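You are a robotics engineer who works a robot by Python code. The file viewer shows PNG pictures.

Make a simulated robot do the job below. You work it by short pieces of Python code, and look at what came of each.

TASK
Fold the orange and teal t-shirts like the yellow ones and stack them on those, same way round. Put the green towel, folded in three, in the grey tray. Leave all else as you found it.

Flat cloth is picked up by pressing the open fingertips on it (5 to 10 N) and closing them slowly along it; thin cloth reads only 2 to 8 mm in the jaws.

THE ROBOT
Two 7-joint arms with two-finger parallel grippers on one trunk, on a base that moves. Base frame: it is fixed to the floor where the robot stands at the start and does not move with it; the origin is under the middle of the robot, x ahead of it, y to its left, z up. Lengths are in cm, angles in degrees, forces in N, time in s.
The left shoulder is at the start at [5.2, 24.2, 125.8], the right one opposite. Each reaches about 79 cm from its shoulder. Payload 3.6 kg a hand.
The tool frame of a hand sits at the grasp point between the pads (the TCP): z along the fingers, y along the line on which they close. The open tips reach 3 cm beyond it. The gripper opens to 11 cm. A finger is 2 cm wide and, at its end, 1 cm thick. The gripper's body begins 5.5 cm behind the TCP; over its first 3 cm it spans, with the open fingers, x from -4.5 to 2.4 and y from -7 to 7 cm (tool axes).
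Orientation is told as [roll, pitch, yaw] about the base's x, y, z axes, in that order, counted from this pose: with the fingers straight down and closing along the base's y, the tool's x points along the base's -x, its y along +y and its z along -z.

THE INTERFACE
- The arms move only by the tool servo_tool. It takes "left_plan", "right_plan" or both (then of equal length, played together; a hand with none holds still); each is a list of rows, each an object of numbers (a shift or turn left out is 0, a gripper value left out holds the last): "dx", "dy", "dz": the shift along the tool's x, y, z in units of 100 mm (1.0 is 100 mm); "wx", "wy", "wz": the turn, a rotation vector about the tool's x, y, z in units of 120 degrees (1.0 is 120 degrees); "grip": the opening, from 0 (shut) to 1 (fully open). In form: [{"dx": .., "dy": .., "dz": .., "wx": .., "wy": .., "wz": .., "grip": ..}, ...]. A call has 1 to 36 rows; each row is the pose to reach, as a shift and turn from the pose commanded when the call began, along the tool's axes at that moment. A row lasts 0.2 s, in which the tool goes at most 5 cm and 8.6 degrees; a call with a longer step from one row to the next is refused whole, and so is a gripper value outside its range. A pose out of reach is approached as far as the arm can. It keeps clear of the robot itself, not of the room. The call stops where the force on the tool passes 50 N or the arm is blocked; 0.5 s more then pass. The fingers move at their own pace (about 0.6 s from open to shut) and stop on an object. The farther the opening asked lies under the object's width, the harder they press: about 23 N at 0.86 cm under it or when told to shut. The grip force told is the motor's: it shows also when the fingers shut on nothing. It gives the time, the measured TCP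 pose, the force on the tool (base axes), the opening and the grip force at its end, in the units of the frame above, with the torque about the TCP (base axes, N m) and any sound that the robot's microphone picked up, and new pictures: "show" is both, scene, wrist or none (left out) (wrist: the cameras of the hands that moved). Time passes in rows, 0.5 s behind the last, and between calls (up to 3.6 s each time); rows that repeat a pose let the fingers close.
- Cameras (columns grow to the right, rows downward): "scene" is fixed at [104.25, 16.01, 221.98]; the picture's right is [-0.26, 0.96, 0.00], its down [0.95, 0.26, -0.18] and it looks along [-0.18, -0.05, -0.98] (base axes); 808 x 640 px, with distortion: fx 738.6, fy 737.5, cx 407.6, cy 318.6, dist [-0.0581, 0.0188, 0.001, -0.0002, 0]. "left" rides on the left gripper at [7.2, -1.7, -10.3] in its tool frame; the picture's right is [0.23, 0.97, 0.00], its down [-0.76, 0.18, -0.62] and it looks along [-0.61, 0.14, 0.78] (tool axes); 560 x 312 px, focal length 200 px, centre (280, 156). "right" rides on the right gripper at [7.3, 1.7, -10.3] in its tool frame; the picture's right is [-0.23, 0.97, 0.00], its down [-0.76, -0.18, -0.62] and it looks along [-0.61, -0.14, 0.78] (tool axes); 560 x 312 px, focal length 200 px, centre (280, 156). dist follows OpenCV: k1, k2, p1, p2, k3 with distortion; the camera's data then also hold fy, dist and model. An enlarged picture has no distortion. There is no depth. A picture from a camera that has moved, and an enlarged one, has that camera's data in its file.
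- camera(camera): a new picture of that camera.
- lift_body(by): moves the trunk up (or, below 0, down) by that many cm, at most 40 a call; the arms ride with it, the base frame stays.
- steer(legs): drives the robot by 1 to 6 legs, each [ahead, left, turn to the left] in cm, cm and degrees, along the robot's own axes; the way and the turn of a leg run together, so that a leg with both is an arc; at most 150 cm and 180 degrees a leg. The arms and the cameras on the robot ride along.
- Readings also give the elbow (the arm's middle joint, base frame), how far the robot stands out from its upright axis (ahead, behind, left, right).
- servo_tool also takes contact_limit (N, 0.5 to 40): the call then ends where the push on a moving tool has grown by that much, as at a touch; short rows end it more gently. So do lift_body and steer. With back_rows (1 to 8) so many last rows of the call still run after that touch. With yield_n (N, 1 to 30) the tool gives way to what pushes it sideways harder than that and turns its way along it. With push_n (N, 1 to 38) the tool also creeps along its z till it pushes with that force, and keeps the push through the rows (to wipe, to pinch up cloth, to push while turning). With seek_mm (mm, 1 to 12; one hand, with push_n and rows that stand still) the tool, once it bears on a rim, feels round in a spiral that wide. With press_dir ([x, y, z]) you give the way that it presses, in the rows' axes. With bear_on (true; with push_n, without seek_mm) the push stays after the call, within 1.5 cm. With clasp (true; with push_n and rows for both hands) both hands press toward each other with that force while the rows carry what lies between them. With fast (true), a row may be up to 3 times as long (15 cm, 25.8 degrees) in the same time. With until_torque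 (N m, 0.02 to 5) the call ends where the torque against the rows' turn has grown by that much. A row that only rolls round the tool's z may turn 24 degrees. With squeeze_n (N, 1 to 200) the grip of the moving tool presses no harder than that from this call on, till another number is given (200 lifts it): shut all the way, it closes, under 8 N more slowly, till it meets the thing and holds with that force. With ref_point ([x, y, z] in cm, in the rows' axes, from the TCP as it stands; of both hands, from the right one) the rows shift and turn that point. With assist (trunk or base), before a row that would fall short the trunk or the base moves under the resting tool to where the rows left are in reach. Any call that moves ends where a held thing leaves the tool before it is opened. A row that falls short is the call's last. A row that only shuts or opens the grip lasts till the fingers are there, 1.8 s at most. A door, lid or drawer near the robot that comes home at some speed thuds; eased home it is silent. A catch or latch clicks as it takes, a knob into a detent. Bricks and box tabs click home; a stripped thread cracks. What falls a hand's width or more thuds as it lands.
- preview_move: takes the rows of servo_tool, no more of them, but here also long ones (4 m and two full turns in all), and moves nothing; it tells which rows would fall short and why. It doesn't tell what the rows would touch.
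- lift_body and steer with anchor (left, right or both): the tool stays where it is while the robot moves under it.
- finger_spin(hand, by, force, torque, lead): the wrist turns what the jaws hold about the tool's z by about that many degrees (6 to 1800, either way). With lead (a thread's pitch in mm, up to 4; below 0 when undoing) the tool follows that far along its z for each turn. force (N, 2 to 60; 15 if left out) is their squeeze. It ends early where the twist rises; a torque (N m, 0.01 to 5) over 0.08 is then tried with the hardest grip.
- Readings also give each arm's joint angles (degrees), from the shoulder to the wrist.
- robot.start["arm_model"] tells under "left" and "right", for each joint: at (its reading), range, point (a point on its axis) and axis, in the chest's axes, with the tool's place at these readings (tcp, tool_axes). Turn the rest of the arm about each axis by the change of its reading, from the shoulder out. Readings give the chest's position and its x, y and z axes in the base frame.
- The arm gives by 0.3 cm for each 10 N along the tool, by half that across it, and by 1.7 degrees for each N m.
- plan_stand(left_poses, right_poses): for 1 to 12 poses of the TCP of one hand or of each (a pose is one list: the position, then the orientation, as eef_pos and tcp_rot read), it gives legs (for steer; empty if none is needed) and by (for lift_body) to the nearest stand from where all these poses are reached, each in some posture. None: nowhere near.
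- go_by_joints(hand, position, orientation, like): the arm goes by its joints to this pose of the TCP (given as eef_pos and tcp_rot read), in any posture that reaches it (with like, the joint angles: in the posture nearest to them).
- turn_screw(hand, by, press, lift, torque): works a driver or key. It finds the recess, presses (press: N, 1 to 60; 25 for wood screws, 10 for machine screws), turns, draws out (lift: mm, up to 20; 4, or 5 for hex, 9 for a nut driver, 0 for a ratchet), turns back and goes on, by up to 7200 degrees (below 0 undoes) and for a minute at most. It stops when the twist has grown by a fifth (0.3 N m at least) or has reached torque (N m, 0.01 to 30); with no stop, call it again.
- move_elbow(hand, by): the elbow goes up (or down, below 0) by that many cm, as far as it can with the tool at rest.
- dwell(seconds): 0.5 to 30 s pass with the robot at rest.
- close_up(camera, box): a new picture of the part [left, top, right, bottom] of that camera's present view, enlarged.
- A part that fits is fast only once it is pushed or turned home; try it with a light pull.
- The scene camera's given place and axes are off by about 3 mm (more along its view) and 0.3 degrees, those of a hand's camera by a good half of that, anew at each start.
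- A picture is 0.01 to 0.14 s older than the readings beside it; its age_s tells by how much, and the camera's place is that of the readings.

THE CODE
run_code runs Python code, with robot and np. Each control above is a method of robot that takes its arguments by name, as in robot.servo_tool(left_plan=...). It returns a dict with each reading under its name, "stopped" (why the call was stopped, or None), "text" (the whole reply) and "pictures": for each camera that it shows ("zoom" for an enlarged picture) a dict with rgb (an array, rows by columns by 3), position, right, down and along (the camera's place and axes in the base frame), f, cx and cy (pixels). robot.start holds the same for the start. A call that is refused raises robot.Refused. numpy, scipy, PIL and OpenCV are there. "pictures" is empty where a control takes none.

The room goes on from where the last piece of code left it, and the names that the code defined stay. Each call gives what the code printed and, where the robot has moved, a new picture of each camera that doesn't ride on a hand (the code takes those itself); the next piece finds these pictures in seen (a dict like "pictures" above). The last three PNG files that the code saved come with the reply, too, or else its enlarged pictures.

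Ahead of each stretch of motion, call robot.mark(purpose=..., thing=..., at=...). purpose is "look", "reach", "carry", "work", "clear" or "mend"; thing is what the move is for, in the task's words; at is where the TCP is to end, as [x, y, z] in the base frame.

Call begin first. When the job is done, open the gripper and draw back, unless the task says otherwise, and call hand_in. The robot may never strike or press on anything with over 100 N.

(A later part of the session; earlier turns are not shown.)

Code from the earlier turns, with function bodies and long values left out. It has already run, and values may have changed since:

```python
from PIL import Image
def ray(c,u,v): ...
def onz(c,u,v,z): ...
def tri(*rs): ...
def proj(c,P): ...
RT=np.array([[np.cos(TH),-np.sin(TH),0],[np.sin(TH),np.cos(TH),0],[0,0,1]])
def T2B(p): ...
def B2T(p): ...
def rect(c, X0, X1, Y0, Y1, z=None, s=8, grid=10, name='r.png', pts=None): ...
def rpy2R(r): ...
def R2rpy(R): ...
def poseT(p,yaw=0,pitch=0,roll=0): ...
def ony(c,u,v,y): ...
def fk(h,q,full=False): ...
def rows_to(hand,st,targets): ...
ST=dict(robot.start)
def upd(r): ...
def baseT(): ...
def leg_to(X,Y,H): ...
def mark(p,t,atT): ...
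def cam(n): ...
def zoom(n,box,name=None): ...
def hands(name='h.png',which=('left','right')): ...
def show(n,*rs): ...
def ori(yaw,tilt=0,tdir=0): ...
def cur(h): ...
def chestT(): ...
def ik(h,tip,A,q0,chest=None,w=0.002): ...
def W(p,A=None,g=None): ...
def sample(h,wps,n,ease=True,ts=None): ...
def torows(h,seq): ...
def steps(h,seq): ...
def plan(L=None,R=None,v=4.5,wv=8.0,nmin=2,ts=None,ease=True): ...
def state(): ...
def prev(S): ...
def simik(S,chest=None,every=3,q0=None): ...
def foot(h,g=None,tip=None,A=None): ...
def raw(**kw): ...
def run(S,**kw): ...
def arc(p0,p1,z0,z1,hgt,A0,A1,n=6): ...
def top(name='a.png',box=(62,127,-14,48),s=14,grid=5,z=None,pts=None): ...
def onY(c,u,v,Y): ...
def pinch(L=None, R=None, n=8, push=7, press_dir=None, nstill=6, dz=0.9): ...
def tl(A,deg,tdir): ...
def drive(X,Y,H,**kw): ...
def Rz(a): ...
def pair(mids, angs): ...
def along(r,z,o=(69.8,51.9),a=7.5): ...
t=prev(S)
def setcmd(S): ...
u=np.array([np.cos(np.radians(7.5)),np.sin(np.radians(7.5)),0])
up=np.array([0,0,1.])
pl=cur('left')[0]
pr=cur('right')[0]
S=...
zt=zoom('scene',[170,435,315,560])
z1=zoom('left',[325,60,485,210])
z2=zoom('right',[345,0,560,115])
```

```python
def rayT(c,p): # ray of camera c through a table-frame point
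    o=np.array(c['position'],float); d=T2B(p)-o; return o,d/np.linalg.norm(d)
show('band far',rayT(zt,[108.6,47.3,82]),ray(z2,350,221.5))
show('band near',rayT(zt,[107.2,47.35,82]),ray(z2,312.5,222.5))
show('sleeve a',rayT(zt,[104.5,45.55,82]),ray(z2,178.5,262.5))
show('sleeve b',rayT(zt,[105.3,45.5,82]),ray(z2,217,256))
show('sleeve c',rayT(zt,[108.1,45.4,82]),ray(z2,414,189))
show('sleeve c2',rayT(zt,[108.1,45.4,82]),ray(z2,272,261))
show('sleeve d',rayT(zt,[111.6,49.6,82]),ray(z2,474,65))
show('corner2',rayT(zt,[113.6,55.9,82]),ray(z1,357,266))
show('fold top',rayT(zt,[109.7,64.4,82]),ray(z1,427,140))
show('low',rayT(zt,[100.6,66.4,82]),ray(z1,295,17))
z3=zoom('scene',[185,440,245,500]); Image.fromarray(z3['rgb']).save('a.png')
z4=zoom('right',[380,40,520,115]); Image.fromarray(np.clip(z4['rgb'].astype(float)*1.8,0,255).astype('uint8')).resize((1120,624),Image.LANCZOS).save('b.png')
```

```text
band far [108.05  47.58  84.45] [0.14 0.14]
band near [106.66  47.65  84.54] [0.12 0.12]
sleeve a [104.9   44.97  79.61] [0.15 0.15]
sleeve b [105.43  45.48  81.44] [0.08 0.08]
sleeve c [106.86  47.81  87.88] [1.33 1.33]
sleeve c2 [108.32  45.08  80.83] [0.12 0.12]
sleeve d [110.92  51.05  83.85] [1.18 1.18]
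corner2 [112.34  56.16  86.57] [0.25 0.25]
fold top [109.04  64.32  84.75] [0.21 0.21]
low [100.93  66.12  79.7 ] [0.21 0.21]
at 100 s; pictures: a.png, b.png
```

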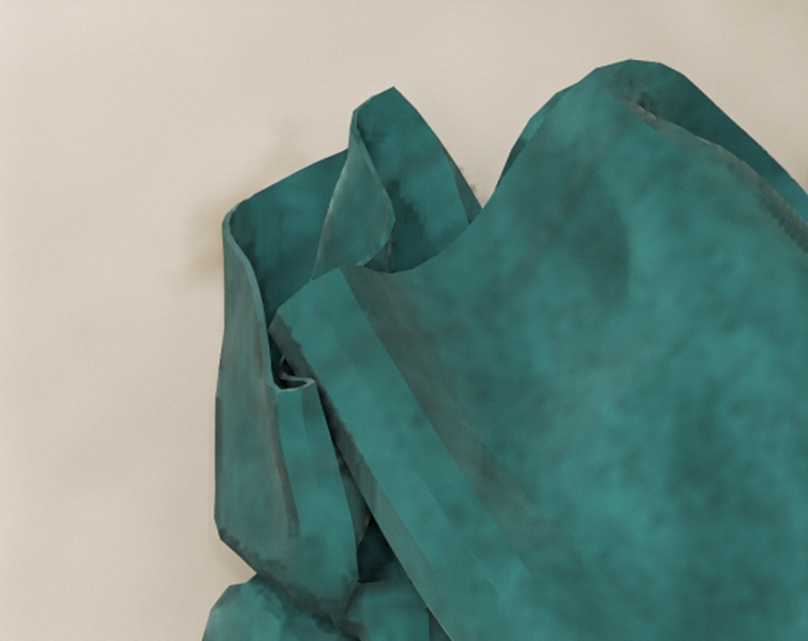

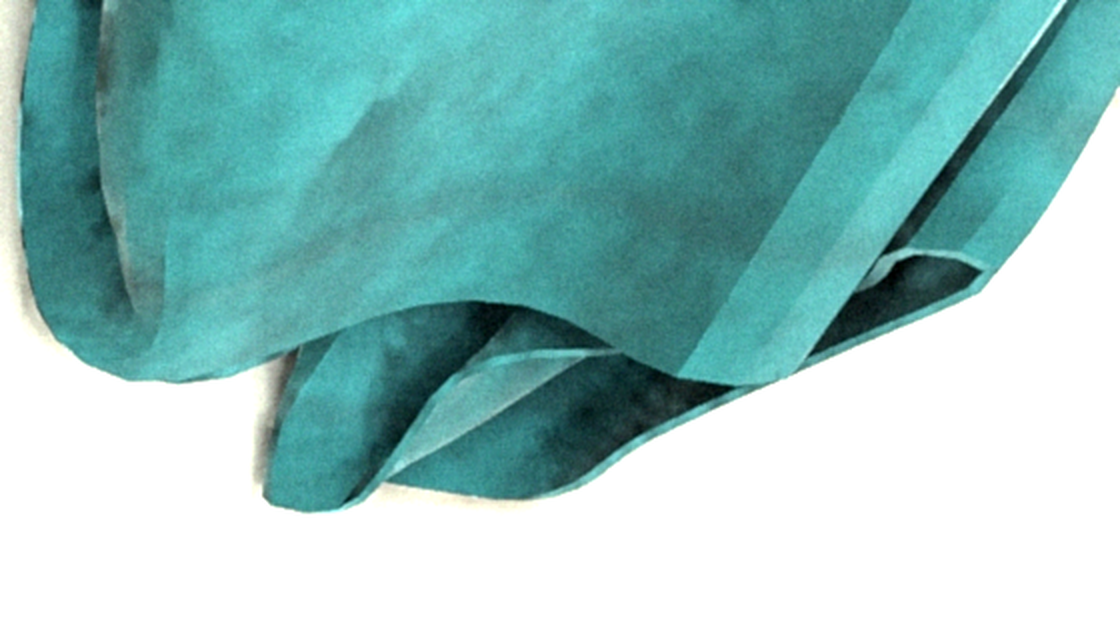

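```python
mark('reach','teal t-shirt',[107.5,49.3,86.4])
drive(45.3,19,0); state()
S=plan(L=[W([106,42,91.5],ori(-100),4.5),W([107.5,49.2,88],ori(-90),4.2)],R=[W([92,6,95],ori(-100),5),W([85,-5,98],ori(-90),5)])
t=prev(S); print(t)
if 'every' in t: run(S); state(); cl,cr=hands(); z=zoom('left',[190,40,370,170],'b.png')
```

```text
drive -> [45.2 19.2 -0.8] None []
left tip [106.02  34.35  91.88] yaw -114 z [-0.07 -0.08 -0.99] open 5.95 gf 0.2 F [-0.1 -0.1 -0.2] q [  87   21  -78   57  120 -112  -41] elb [ 83.  51. 114.]
right tip [100.74  22.18  91.94] yaw -114 z [ 0.03  0.15 -0.99] open 5.95 gf 0.0 F [ 0.1 -0.1  0.3] q [  98    3 -102   64 -106   85  -31] elb [ 83.  -4. 119.]
base [45.2 19.2 -0.8] chest [ 50.5  18.9 119.2] t 101.7 stopped None
every row is in reach
left tip [107.52  49.12  88.  ] yaw -90 z [-0. -0. -1.] open 4.25 gf 0.1 F [-0.  -0.1  0. ] q [  84   33  -78   55  111 -104  -36] elb [ 80.  57. 113.]
right tip [84.95 -5.07 98.03] yaw -90 z [ 0.  0. -1.] open 5.04 gf 0.1 F [ 0.2 -0.2  0. ] q [ 120   55 -114  125 -111   94  -52] elb [ 71. -30. 125.]
base [45.2 19.2 -0.8] chest [ 50.5  18.8 119.2] t 104.1 stopped None
at 104 s; pictures: scene, h.png, b.png
```

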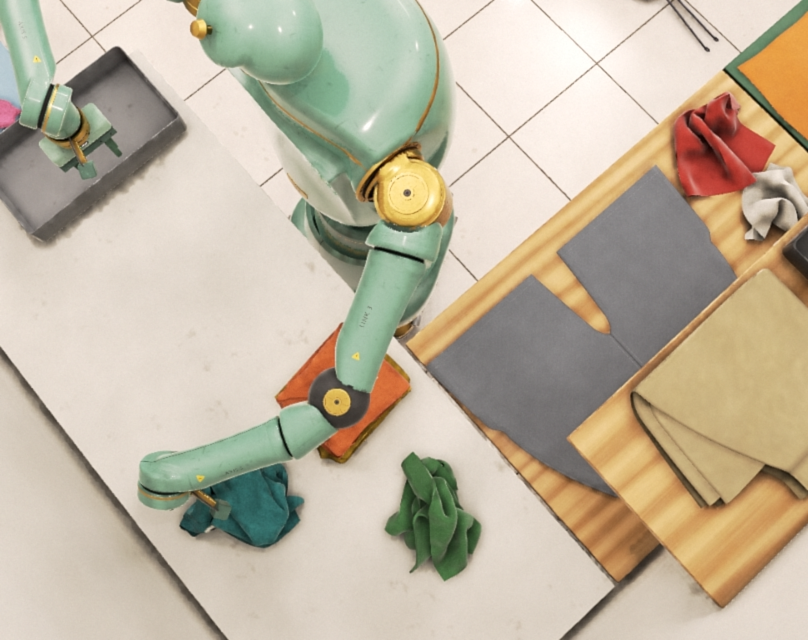

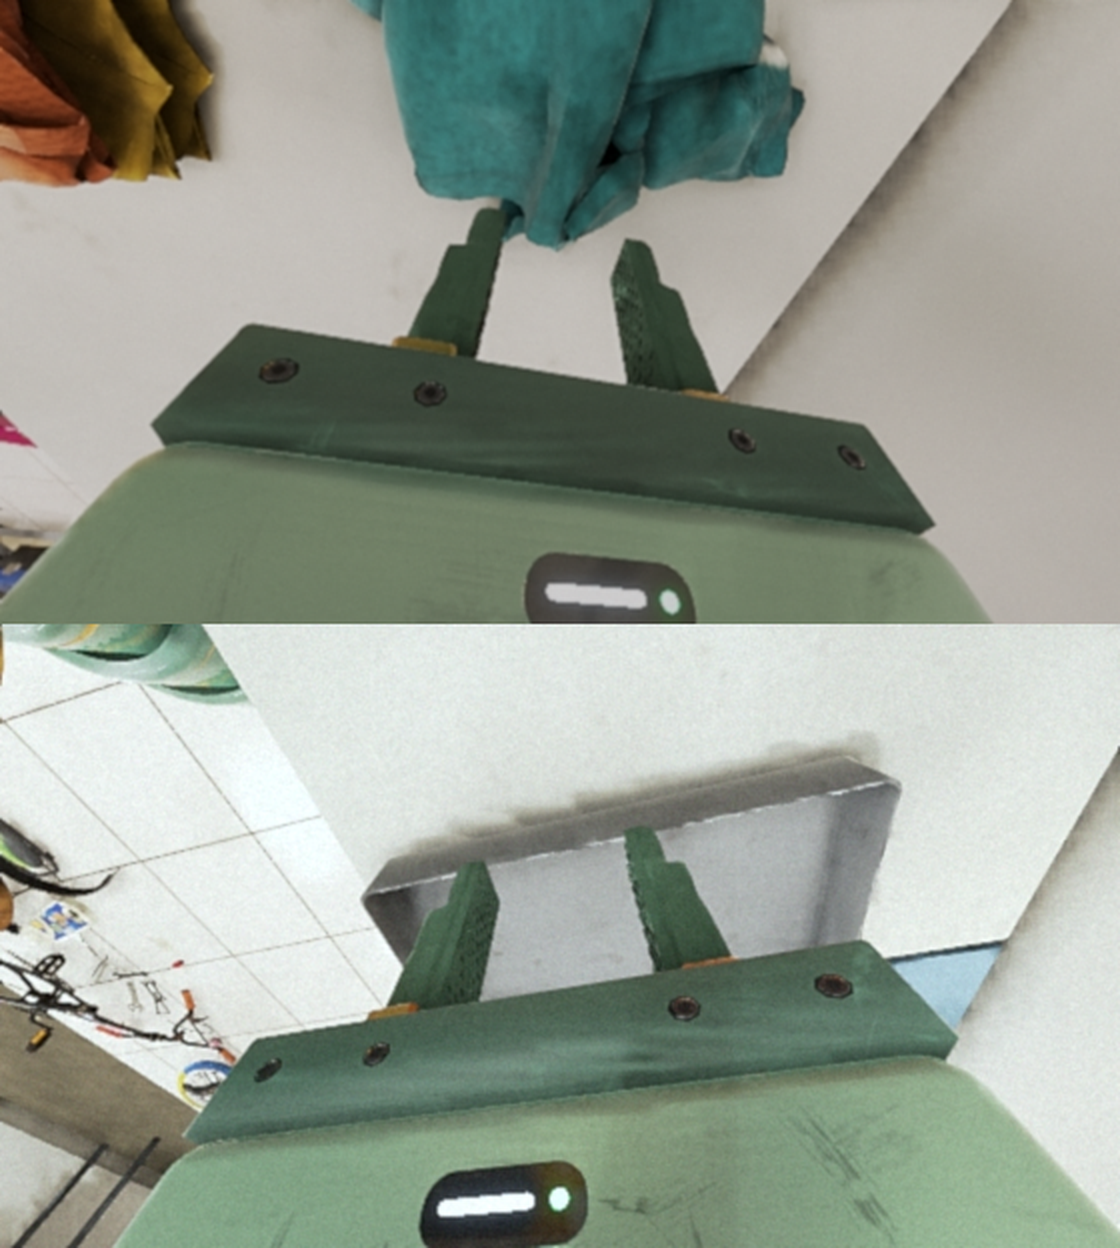

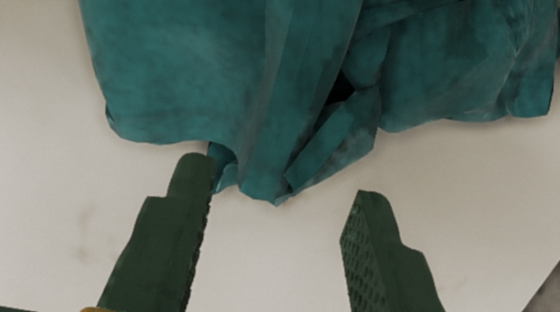

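```python
show('band near',rayT(zt,[107.2,47.35,82]),ray(z2,312.5,222.5),ray(z,240,192))
show('band far',rayT(zt,[108.6,47.3,82]),ray(z2,350,221.5),ray(z,274,203))
show('S crease',ray(z3,312,380),ray(z,285,175))
show('sleeve d',ray(z3,218,535),ray(z,374,148))
rect(z,98,118,41,61,z=84.5,s=36,grid=2,name='a.png',pts=foot('left'));
```

```text
band near [106.32  47.73  85.22] [0.27 0.15 0.17]
band far [107.66  47.63  85.2 ] [0.32 0.18 0.23]
S crease [107.59  49.41  86.91] [0.07 0.07]
sleeve d [111.05  49.87  83.9 ] [0.13 0.13]
at 104 s; pictures: a.png
```

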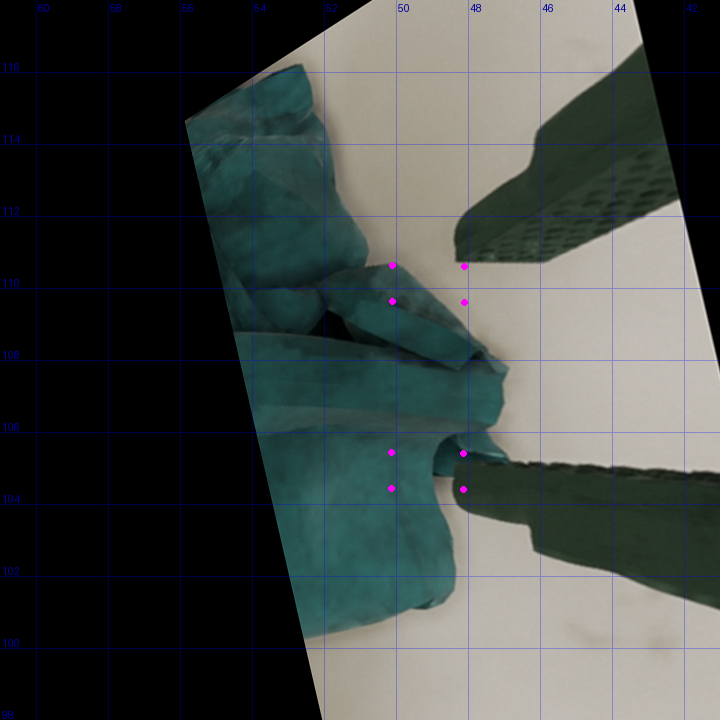

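```python
mark('reach','teal t-shirt',[106.8,50.4,86.4])
S=plan(L=[W([106.8,50.4,86.3],ori(-90),3.5),W([106.8,50.4,83.4],ori(-90),3.5)],nmin=7,v=1.2)
run(S); state(); z=zoom('left',[200,50,360,160],'a.png')
S=plan(L=[W([107.9,50.4,83.3],ori(-90),0),W([107.9,50.4,83.3],ori(-90),0)],ts=[0,6,8],nmin=8,ease=False)
run(S); state(); z=zoom('left',[200,50,360,160],'b.png')
```

```text
left tip [106.81  50.41  83.39] yaw -90 z [-0.  0. -1.] open 3.53 gf 0.0 F [-0.2 -0.1  0.2] q [ 79  33 -77  53 106 -98 -40] elb [ 79.  57. 110.]
right tip [84.99 -5.06 98.01] yaw -90 z [-0. -0. -1.] open 5.04 gf 0.2 F [ 0.2 -0.1 -0.1] q [ 120   55 -114  125 -111   94  -52] elb [ 71. -30. 125.]
base [45.2 19.2 -0.8] chest [ 50.5  18.8 119.2] t 105.8 stopped None
left tip [107.86  50.45  83.35] yaw -90 z [ 0. -0. -1.] open 0.62 gf 3.4 F [-0.4 -0.1 -0.1] q [ 79  31 -77  48 106 -98 -43] elb [ 80.  56. 110.]
right tip [84.99 -5.06 98.01] yaw -90 z [-0. -0. -1.] open 5.04 gf 0.0 F [ 0.1 -0.4 -0.1] q [ 120   55 -114  125 -111   94  -52] elb [ 71. -30. 125.]
base [45.2 19.2 -0.8] chest [ 50.5  18.8 119.2] t 112.7 stopped None
at 113 s; pictures: scene, a.png, b.png
```

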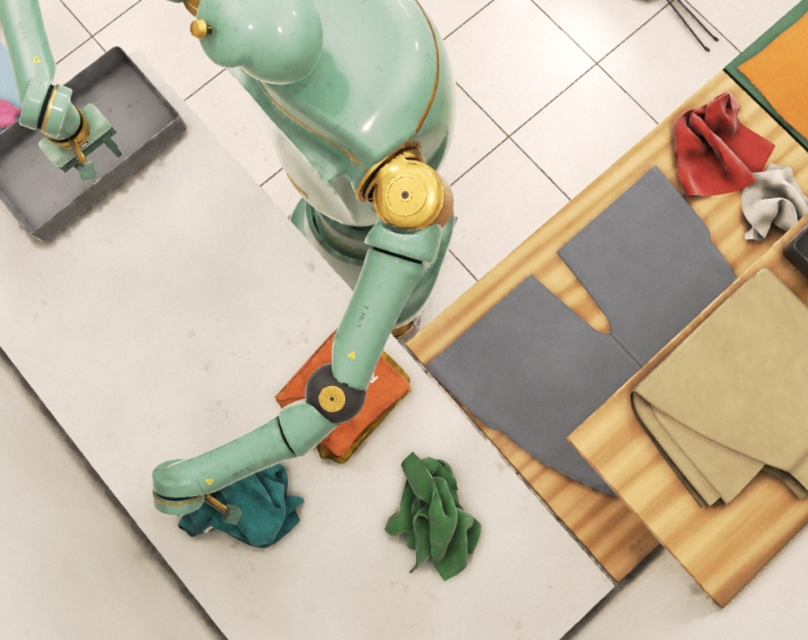

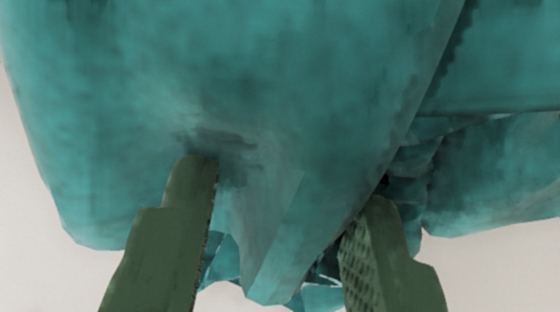

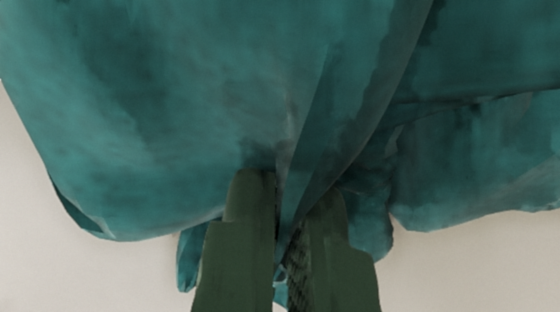

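```python
mark('carry','teal t-shirt',[95,25,142])
S=plan(L=[W([107.7,50.2,88]),W([105,47,103])],v=2.8)
print(prev(S)); run(S); state(); hands('a.png',('left',))
```

```text
every row is in reach
left tip [104.87  47.02 102.97] yaw -89 z [ 0.01 -0.   -1.  ] open 0.6 gf 3.3 F [-0.1  0.  -0.6] q [ 100   38  -81   70  131 -124  -14] elb [ 79.  60. 120.]
right tip [84.98 -5.06 98.01] yaw -90 z [-0. -0. -1.] open 5.04 gf 0.0 F [-0.  -0.4 -0.1] q [ 120   55 -114  125 -111   94  -52] elb [ 71. -30. 125.]
base [45.2 19.2 -0.8] chest [ 50.5  18.8 119.1] t 115.2 stopped None
at 115 s; pictures: scene, a.png
```

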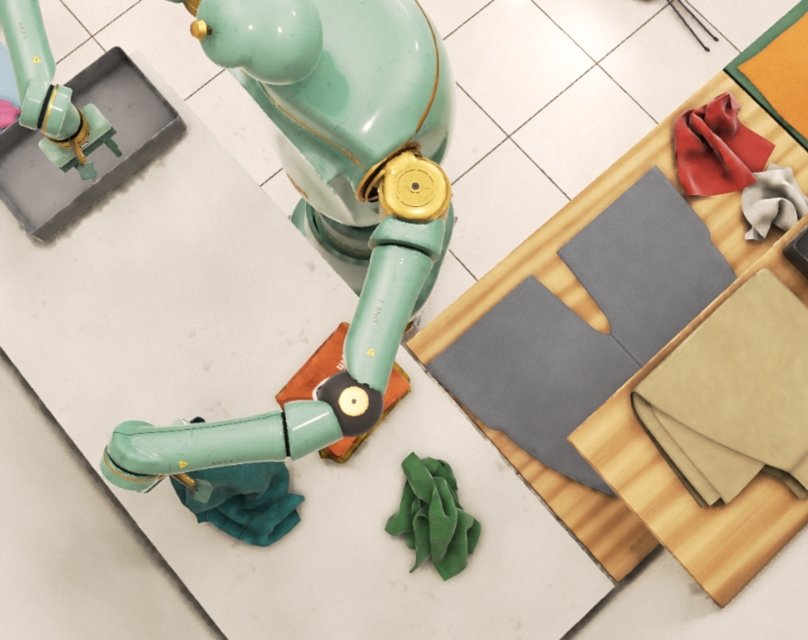

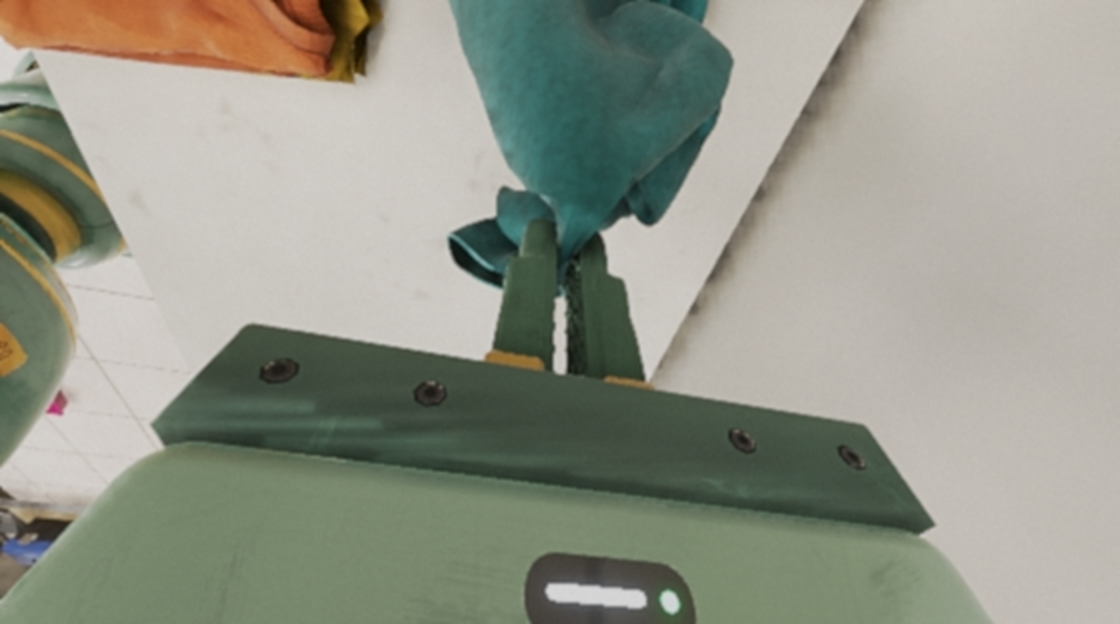

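```python
S=plan(L=[W([102,42,110])],v=2.8); run(S)
r=upd(robot.lift_body(by=24)); print(r['stopped']); state()
S=plan(L=[W([97,34,140],ori(-90,8,-20)),W([93,26,141],ori(-90,15,-20))],v=2.8)
print(prev(S)); simik(S)
hands();
```

```text
None
left tip [102.08  41.92 133.89] yaw -90 z [ 0. -0. -1.] open 0.6 gf 2.7 F [ 0.1 -0.1 -0.7] q [ 102   28  -85   58  140 -130  -10] elb [ 77.  55. 149.]
right tip [ 85.04  -5.06 121.97] yaw -90 z [ 0. -0. -1.] open 5.04 gf 0.1 F [ 0.  -0.2  0. ] q [ 103   52 -103  115 -116  101  -61] elb [ 68. -29. 147.]
base [45.2 19.2 -0.8] chest [ 46.   18.9 143.2] t 121.3 stopped None
every row is in reach
l 0 [102.  42. 134.] [ 102   28  -85   59  140 -130   -9] err 0.0 0.0 elb [ 77.  55. 149.]
l 3 [ 99.  37. 139.] [ 108   29  -85   72  144 -127    1] err 0.0 0.0 elb [ 76.  55. 152.]
l 6 [ 95.  30. 141.] [ 111   28  -84   85  141 -121   11] err 0.0 0.0 elb [ 75.  55. 153.]
l 9 [ 93.  26. 141.] [ 112   25  -83   91  137 -116   17] err 0.0 0.0 elb [ 76.  53. 154.]
at 122 s; pictures: scene, h.png
```

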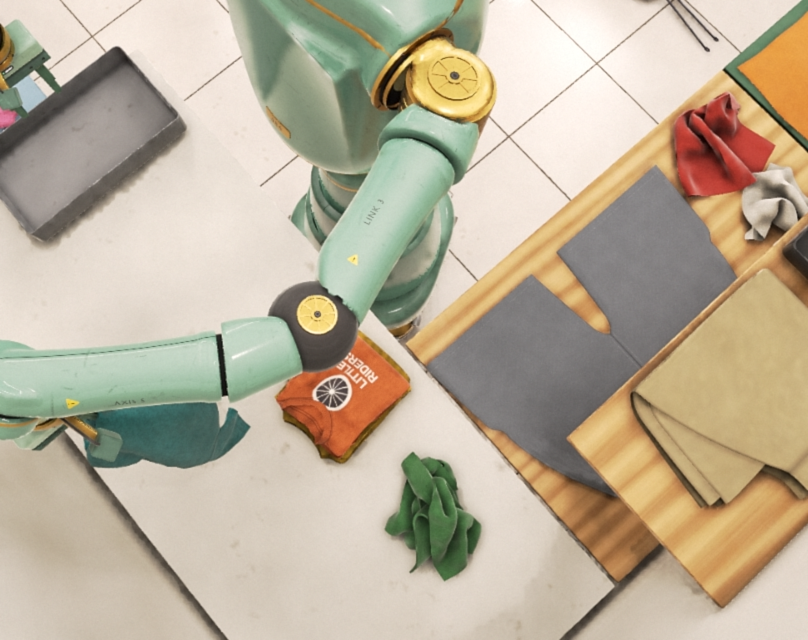

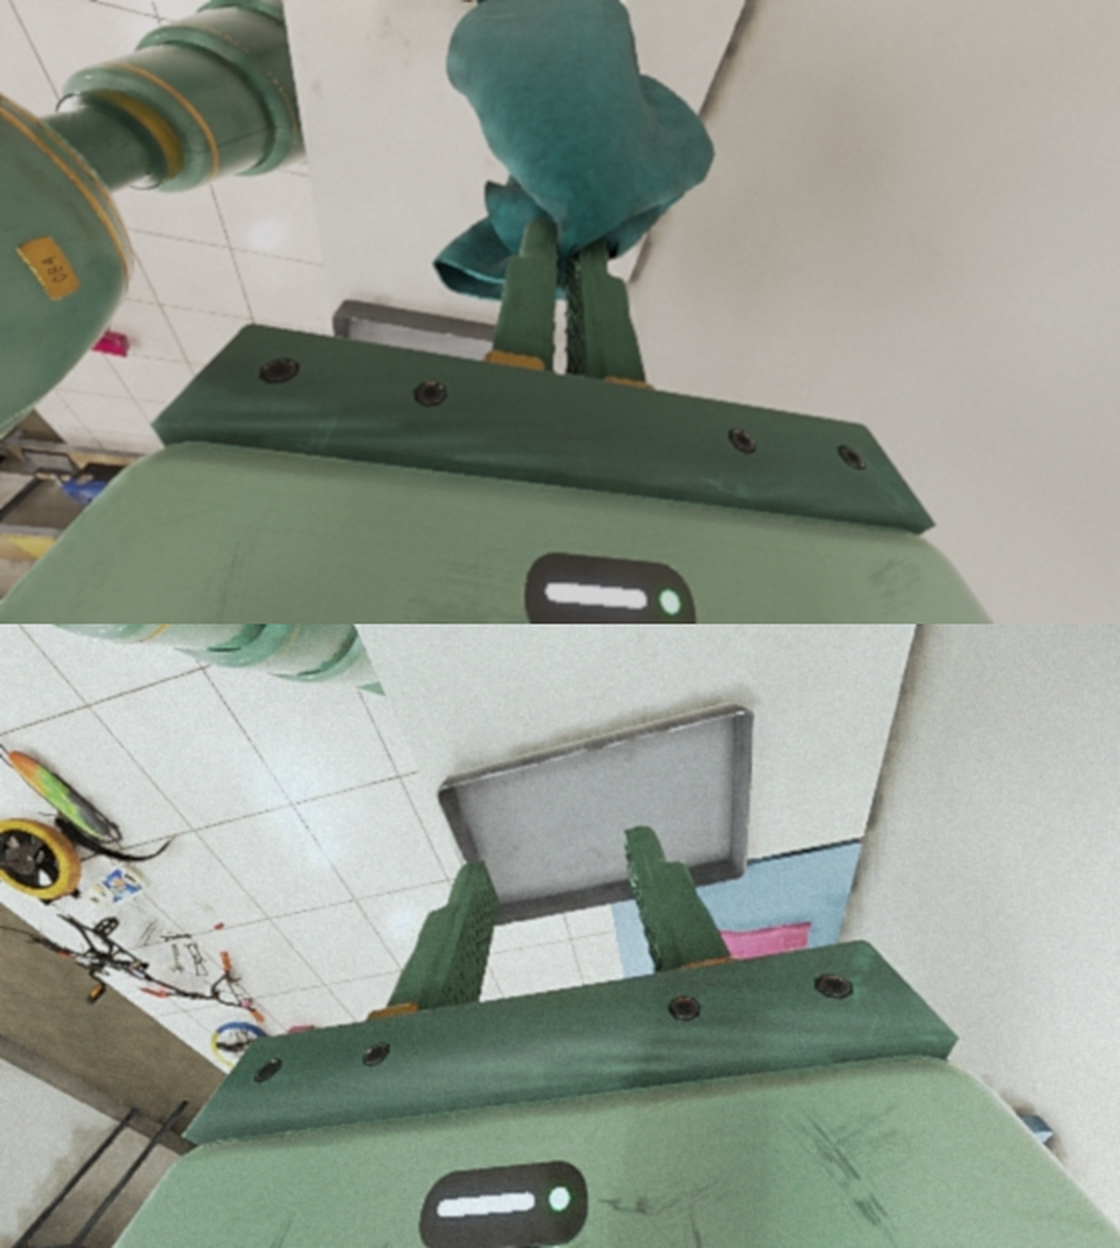

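```python
def aim(az,el,roll=0):
    # fingers point to azimuth az, elevation el; camera on top for roll 0
    a,e=np.radians(az),np.radians(el); z=np.array([np.cos(e)*np.cos(a),np.cos(e)*np.sin(a),np.sin(e)])
    x=np.array([-np.sin(e)*np.cos(a),-np.sin(e)*np.sin(a),np.cos(e)]); y=np.cross(z,x)
    return np.stack([x,y,z],1)@Rz(roll)
mark('reach','teal t-shirt',[86,-4,126])
S=plan(L=[W([97,35,139],ori(-90)),W([92,29,140],ori(-90))],R=[W([86,-4,124],aim(85,-45)),W([86,-2,126],aim(80,-5))],v=2.5)
t=prev(S); print(t)
if 'every' in t: run(S); upd(robot.dwell(seconds=1)); state(); cl,cr=hands()
```

```text
every row is in reach
left tip [ 91.87  29.01 140.07] yaw -90 z [ 0.  0. -1.] open 0.6 gf 3.1 F [-0.2 -0.1 -0.7] q [ 115   23  -91   80  156 -127   16] elb [ 76.  52. 155.]
right tip [ 85.95  -1.99 126.  ] yaw -100 z [ 0.18  0.98 -0.09] open 5.04 gf 0.0 F [ 0.7 -0.6  0.8] q [  55   74  -75  103  -23   59 -123] elb [ 57. -35. 137.]
base [45.2 19.2 -0.8] chest [ 45.9  18.9 143.2] t 126.1 stopped None
at 126 s; pictures: scene, h.png
```

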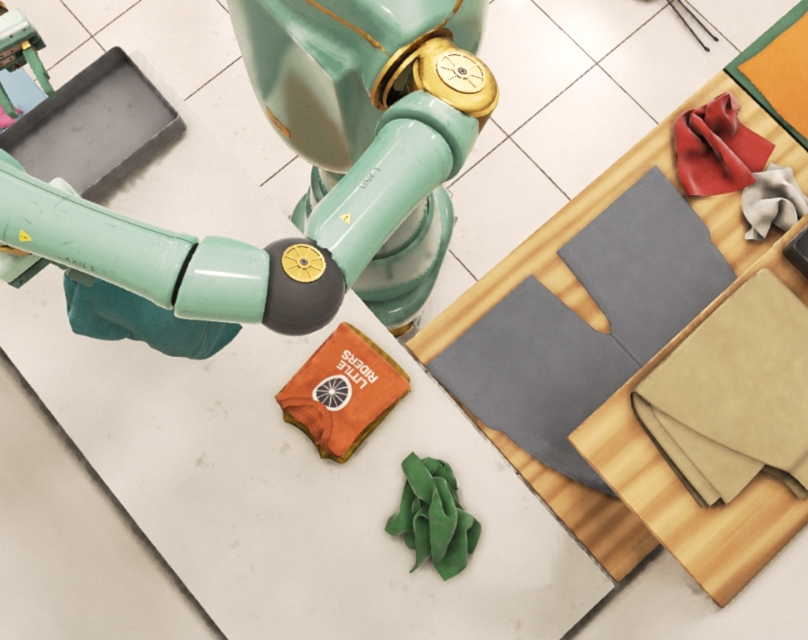

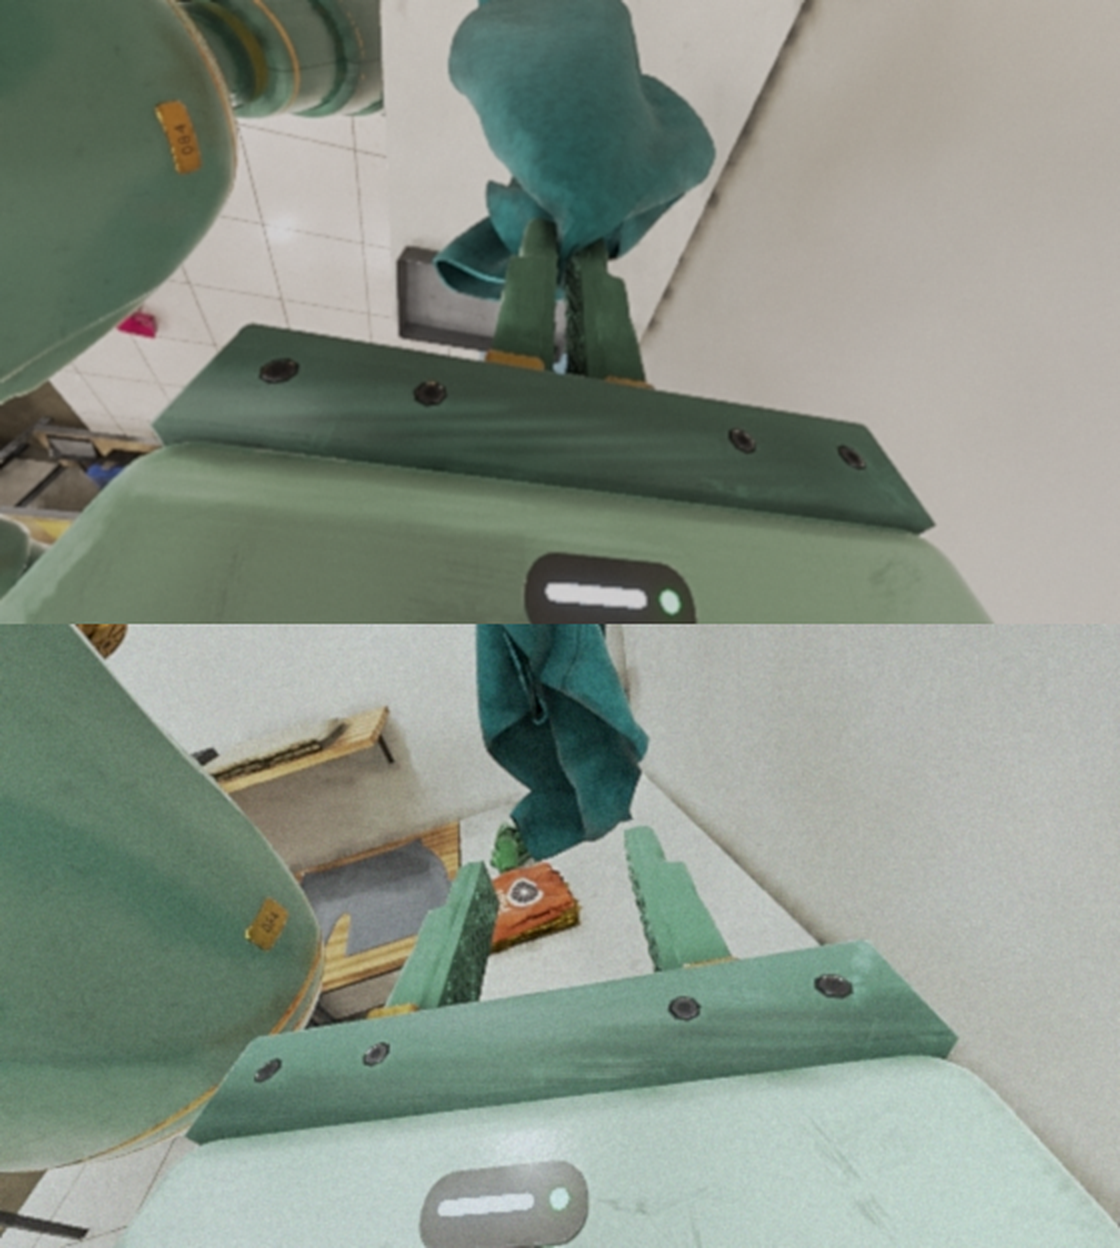

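```python
def big(z,name,gain=1.0,size=(1120,624)):
    Image.fromarray(np.clip(z['rgb'].astype(float)*gain,0,255).astype('uint8')).resize(size,Image.LANCZOS).save(name)
za=zoom('right',[180,0,400,125]); big(za,'a.png',1.7)
zb=zoom('left',[170,0,430,160]); big(zb,'b.png',1.5)
zc=zoom('scene',[40,220,270,380],'c.png')
def onYplane(c,u,v,Y): return onY(c,u,v,Y)
for uv in [(267,118),(315,95),(323,62),(242,62),(270,50),(270,0)]: print(uv,onY(cr,*uv,29).round(1))
```

```text
(267, 118) [ 84.4  29.  108.3]
(315, 95) [ 97.2  29.  110.3]
(323, 62) [ 99.8  29.  117.4]
(242, 62) [ 83.2  29.  122.4]
(270, 50) [ 89.3  29.  122.9]
(270, 0) [ 91.4  29.  130.5]
at 127 s; pictures: a.png, b.png, c.png
```

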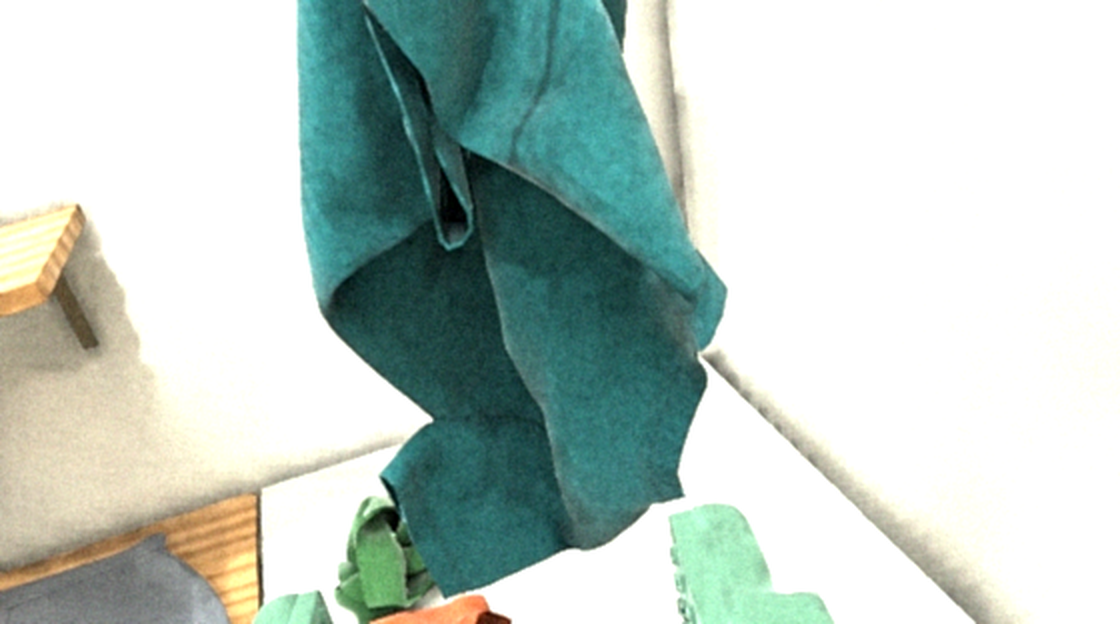

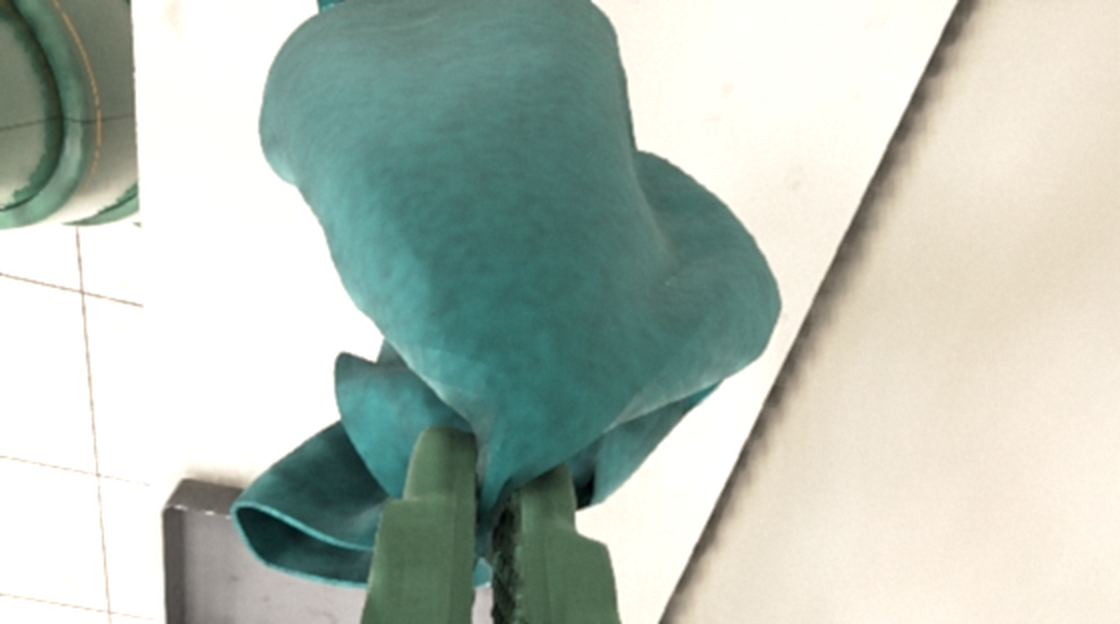

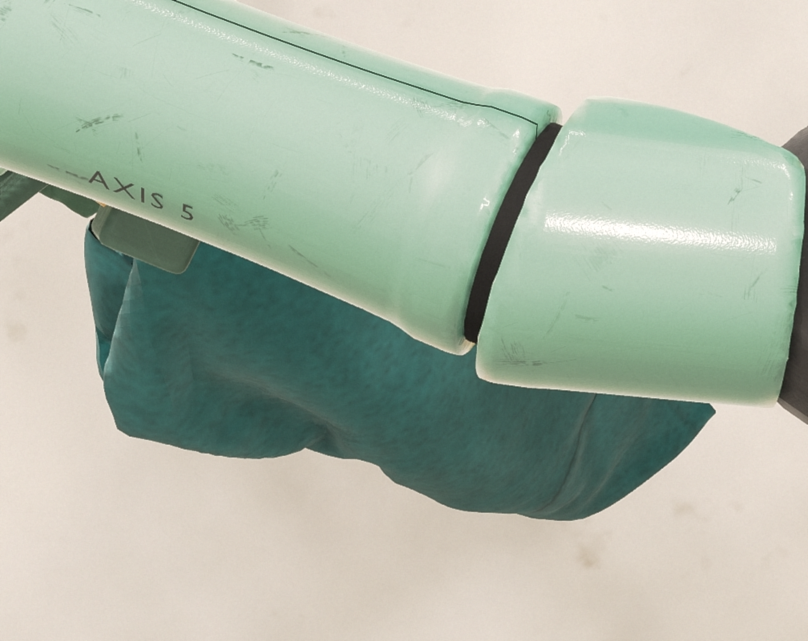

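```python
mark('look','teal t-shirt',[86,-2,131])
S=plan(R=[W([86.5,1,132],aim(80,17))],v=2.5)
t=prev(S); print(t)
if 'every' in t:
    run(S); state(); cr2=cam('right'); big(cr2,'b.png',1.3); za2=zoom('right',[160,0,420,146]); big(za2,'a.png',1.7)
```

```text
every row is in reach
left tip [ 91.86  29.01 140.08] yaw -90 z [ 0.  0. -1.] open 0.6 gf 3.1 F [-0.1 -0.2 -0.7] q [ 115   23  -91   80  156 -127   16] elb [ 76.  52. 155.]
right tip [ 86.46   0.99 132.04] yaw -100 z [0.16 0.94 0.3 ] open 5.04 gf 0.1 F [ 0.7 -0.7  0.8] q [  48   67  -69  103   -4   65 -141] elb [ 59. -33. 134.]
base [45.2 19.2 -0.8] chest [ 45.9  18.9 143.2] t 127.9 stopped None
at 128 s; pictures: scene, b.png, a.png
```

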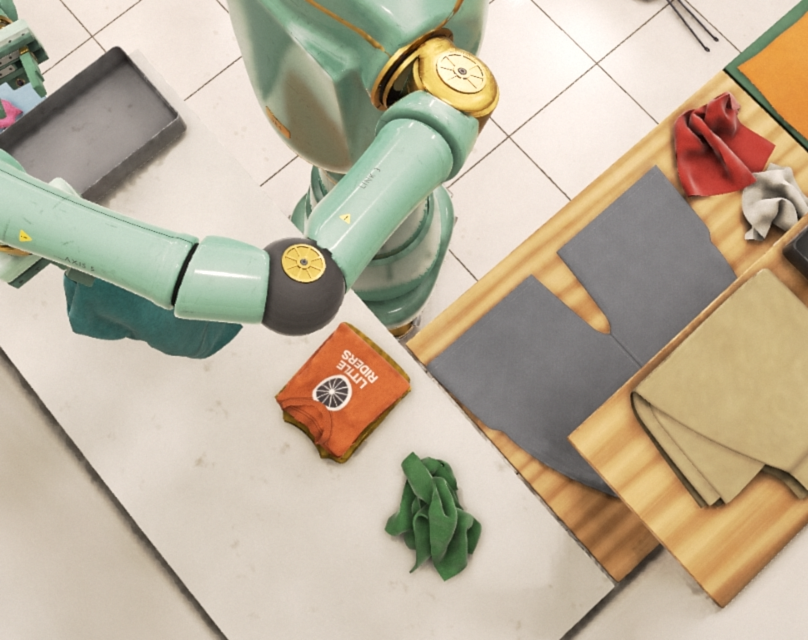

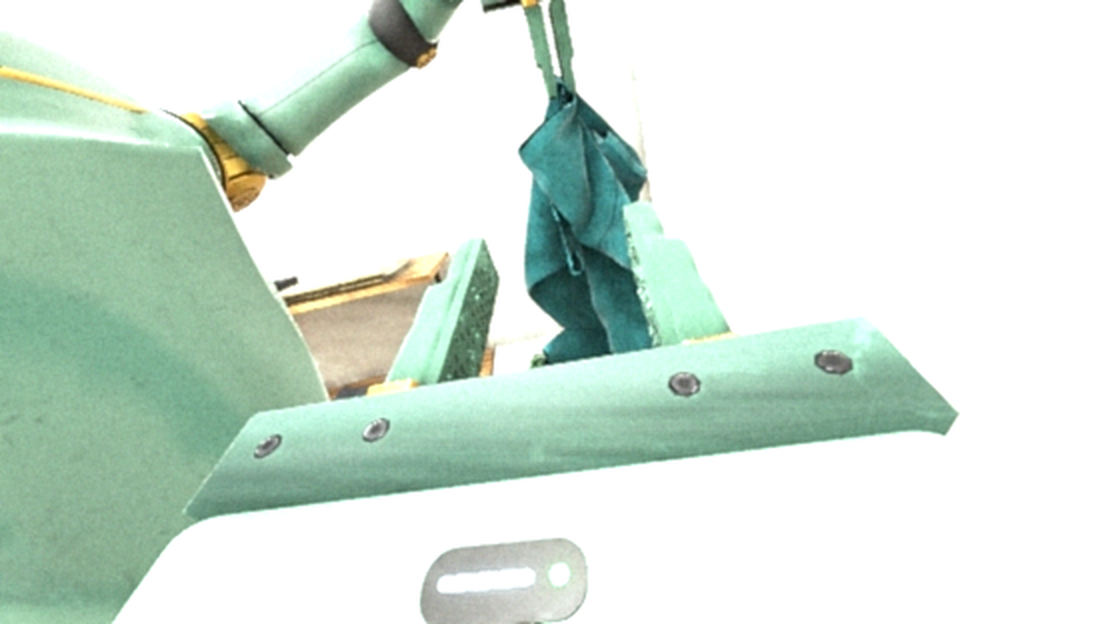

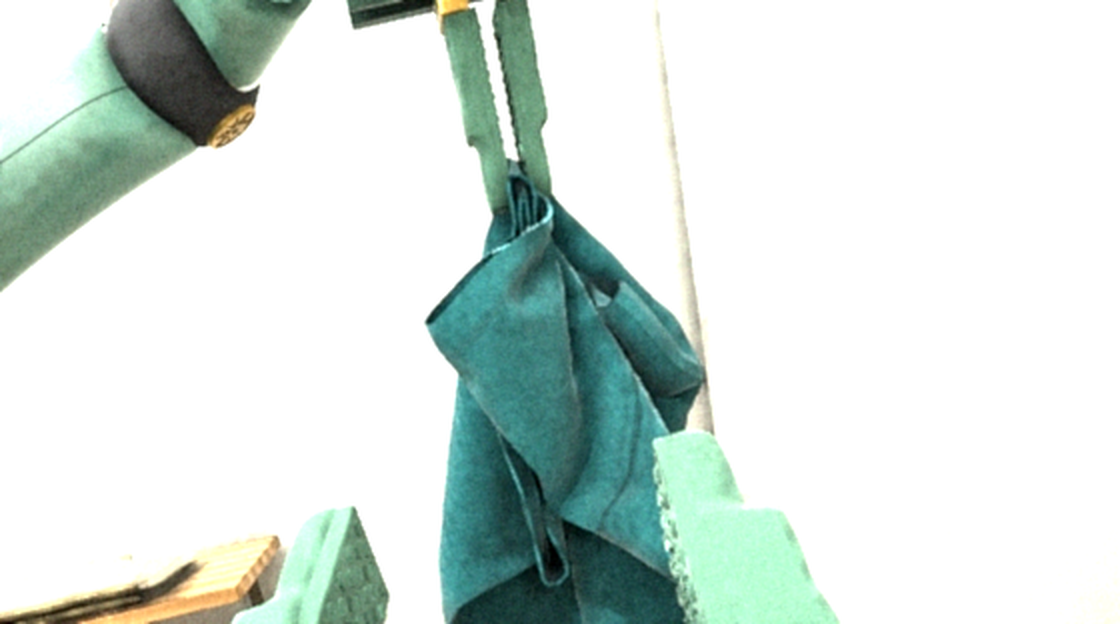

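```python
def Z2(c,u,v): return ray(c,u/2,v/2)
show('loop bottom',Z2(za,453,247),Z2(za2,553,584))
show('loop top',Z2(za,366,12),Z2(za2,498,432))
show('sleeve fold',Z2(za,462,146),Z2(za2,563,515))
show('seam end',Z2(za,512,163),Z2(za2,598,531))
show('side',Z2(za,332,300),Z2(za2,456,620))
show('low tip',Z2(za,382,478),Z2(cr2,543,349))
za3=zoom('right',[255,80,345,150]); big(za3,'a.png',1.7)
print(B2T(za['position']),B2T(za2['position']))
```

```text
loop bottom [ 89.28  31.62 122.4 ] [0.06 0.06]
loop top [ 88.75  40.42 130.17] [0.07 0.07]
sleeve fold [ 92.06  44.69 123.4 ] [0.02 0.02]
seam end [ 92.13  30.02 125.05] [0.04 0.04]
side [ 83.96  23.59 124.05] [0.03 0.03]
low tip [ 82.37  47.57 106.49] [0.02 0.02]
[ 85.36983779 -14.71591298 134.4       ] [ 85.59018387 -13.92379708 135.03      ]
at 128 s; pictures: a.png
```

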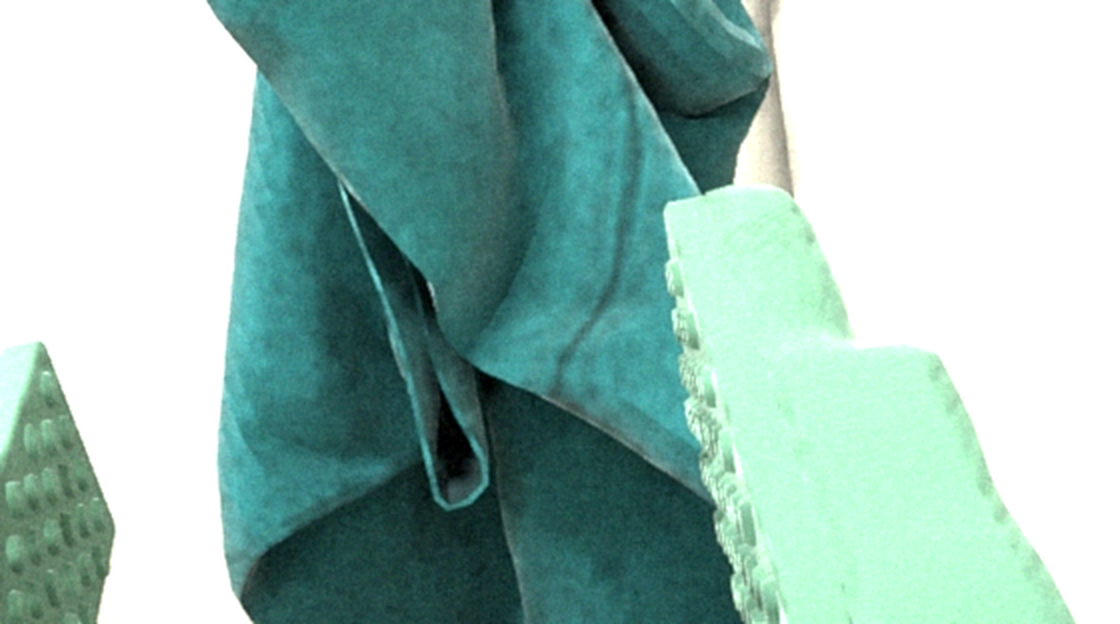

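```python
mark('reach','teal t-shirt',[88.3,22,124.5])
S=plan(R=[W([87.6,13,123.5],aim(85,-2),3.6)],v=2.5)
t=prev(S); print(t)
if 'every' in t:
    run(S); state(); cr3=cam('right'); big(cr3,'b.png',1.3); za4=zoom('right',[190,0,370,101]); big(za4,'a.png',1.7)
```

```text
every row is in reach
left tip [ 91.87  29.03 140.09] yaw -90 z [ 0.  0. -1.] open 0.6 gf 3.3 F [-0.3 -0.2 -0.6] q [ 115   23  -91   80  156 -127   16] elb [ 76.  52. 155.]
right tip [ 87.66  13.02 123.49] yaw -95 z [ 0.09  1.   -0.03] open 3.65 gf 0.0 F [ 0.8 -0.7  0.6] q [  60   52  -83  101  -17   42 -122] elb [ 66. -28. 132.]
base [45.2 19.2 -0.8] chest [ 45.9  18.9 143.1] t 129.8 stopped None
at 130 s; pictures: scene, b.png, a.png
```

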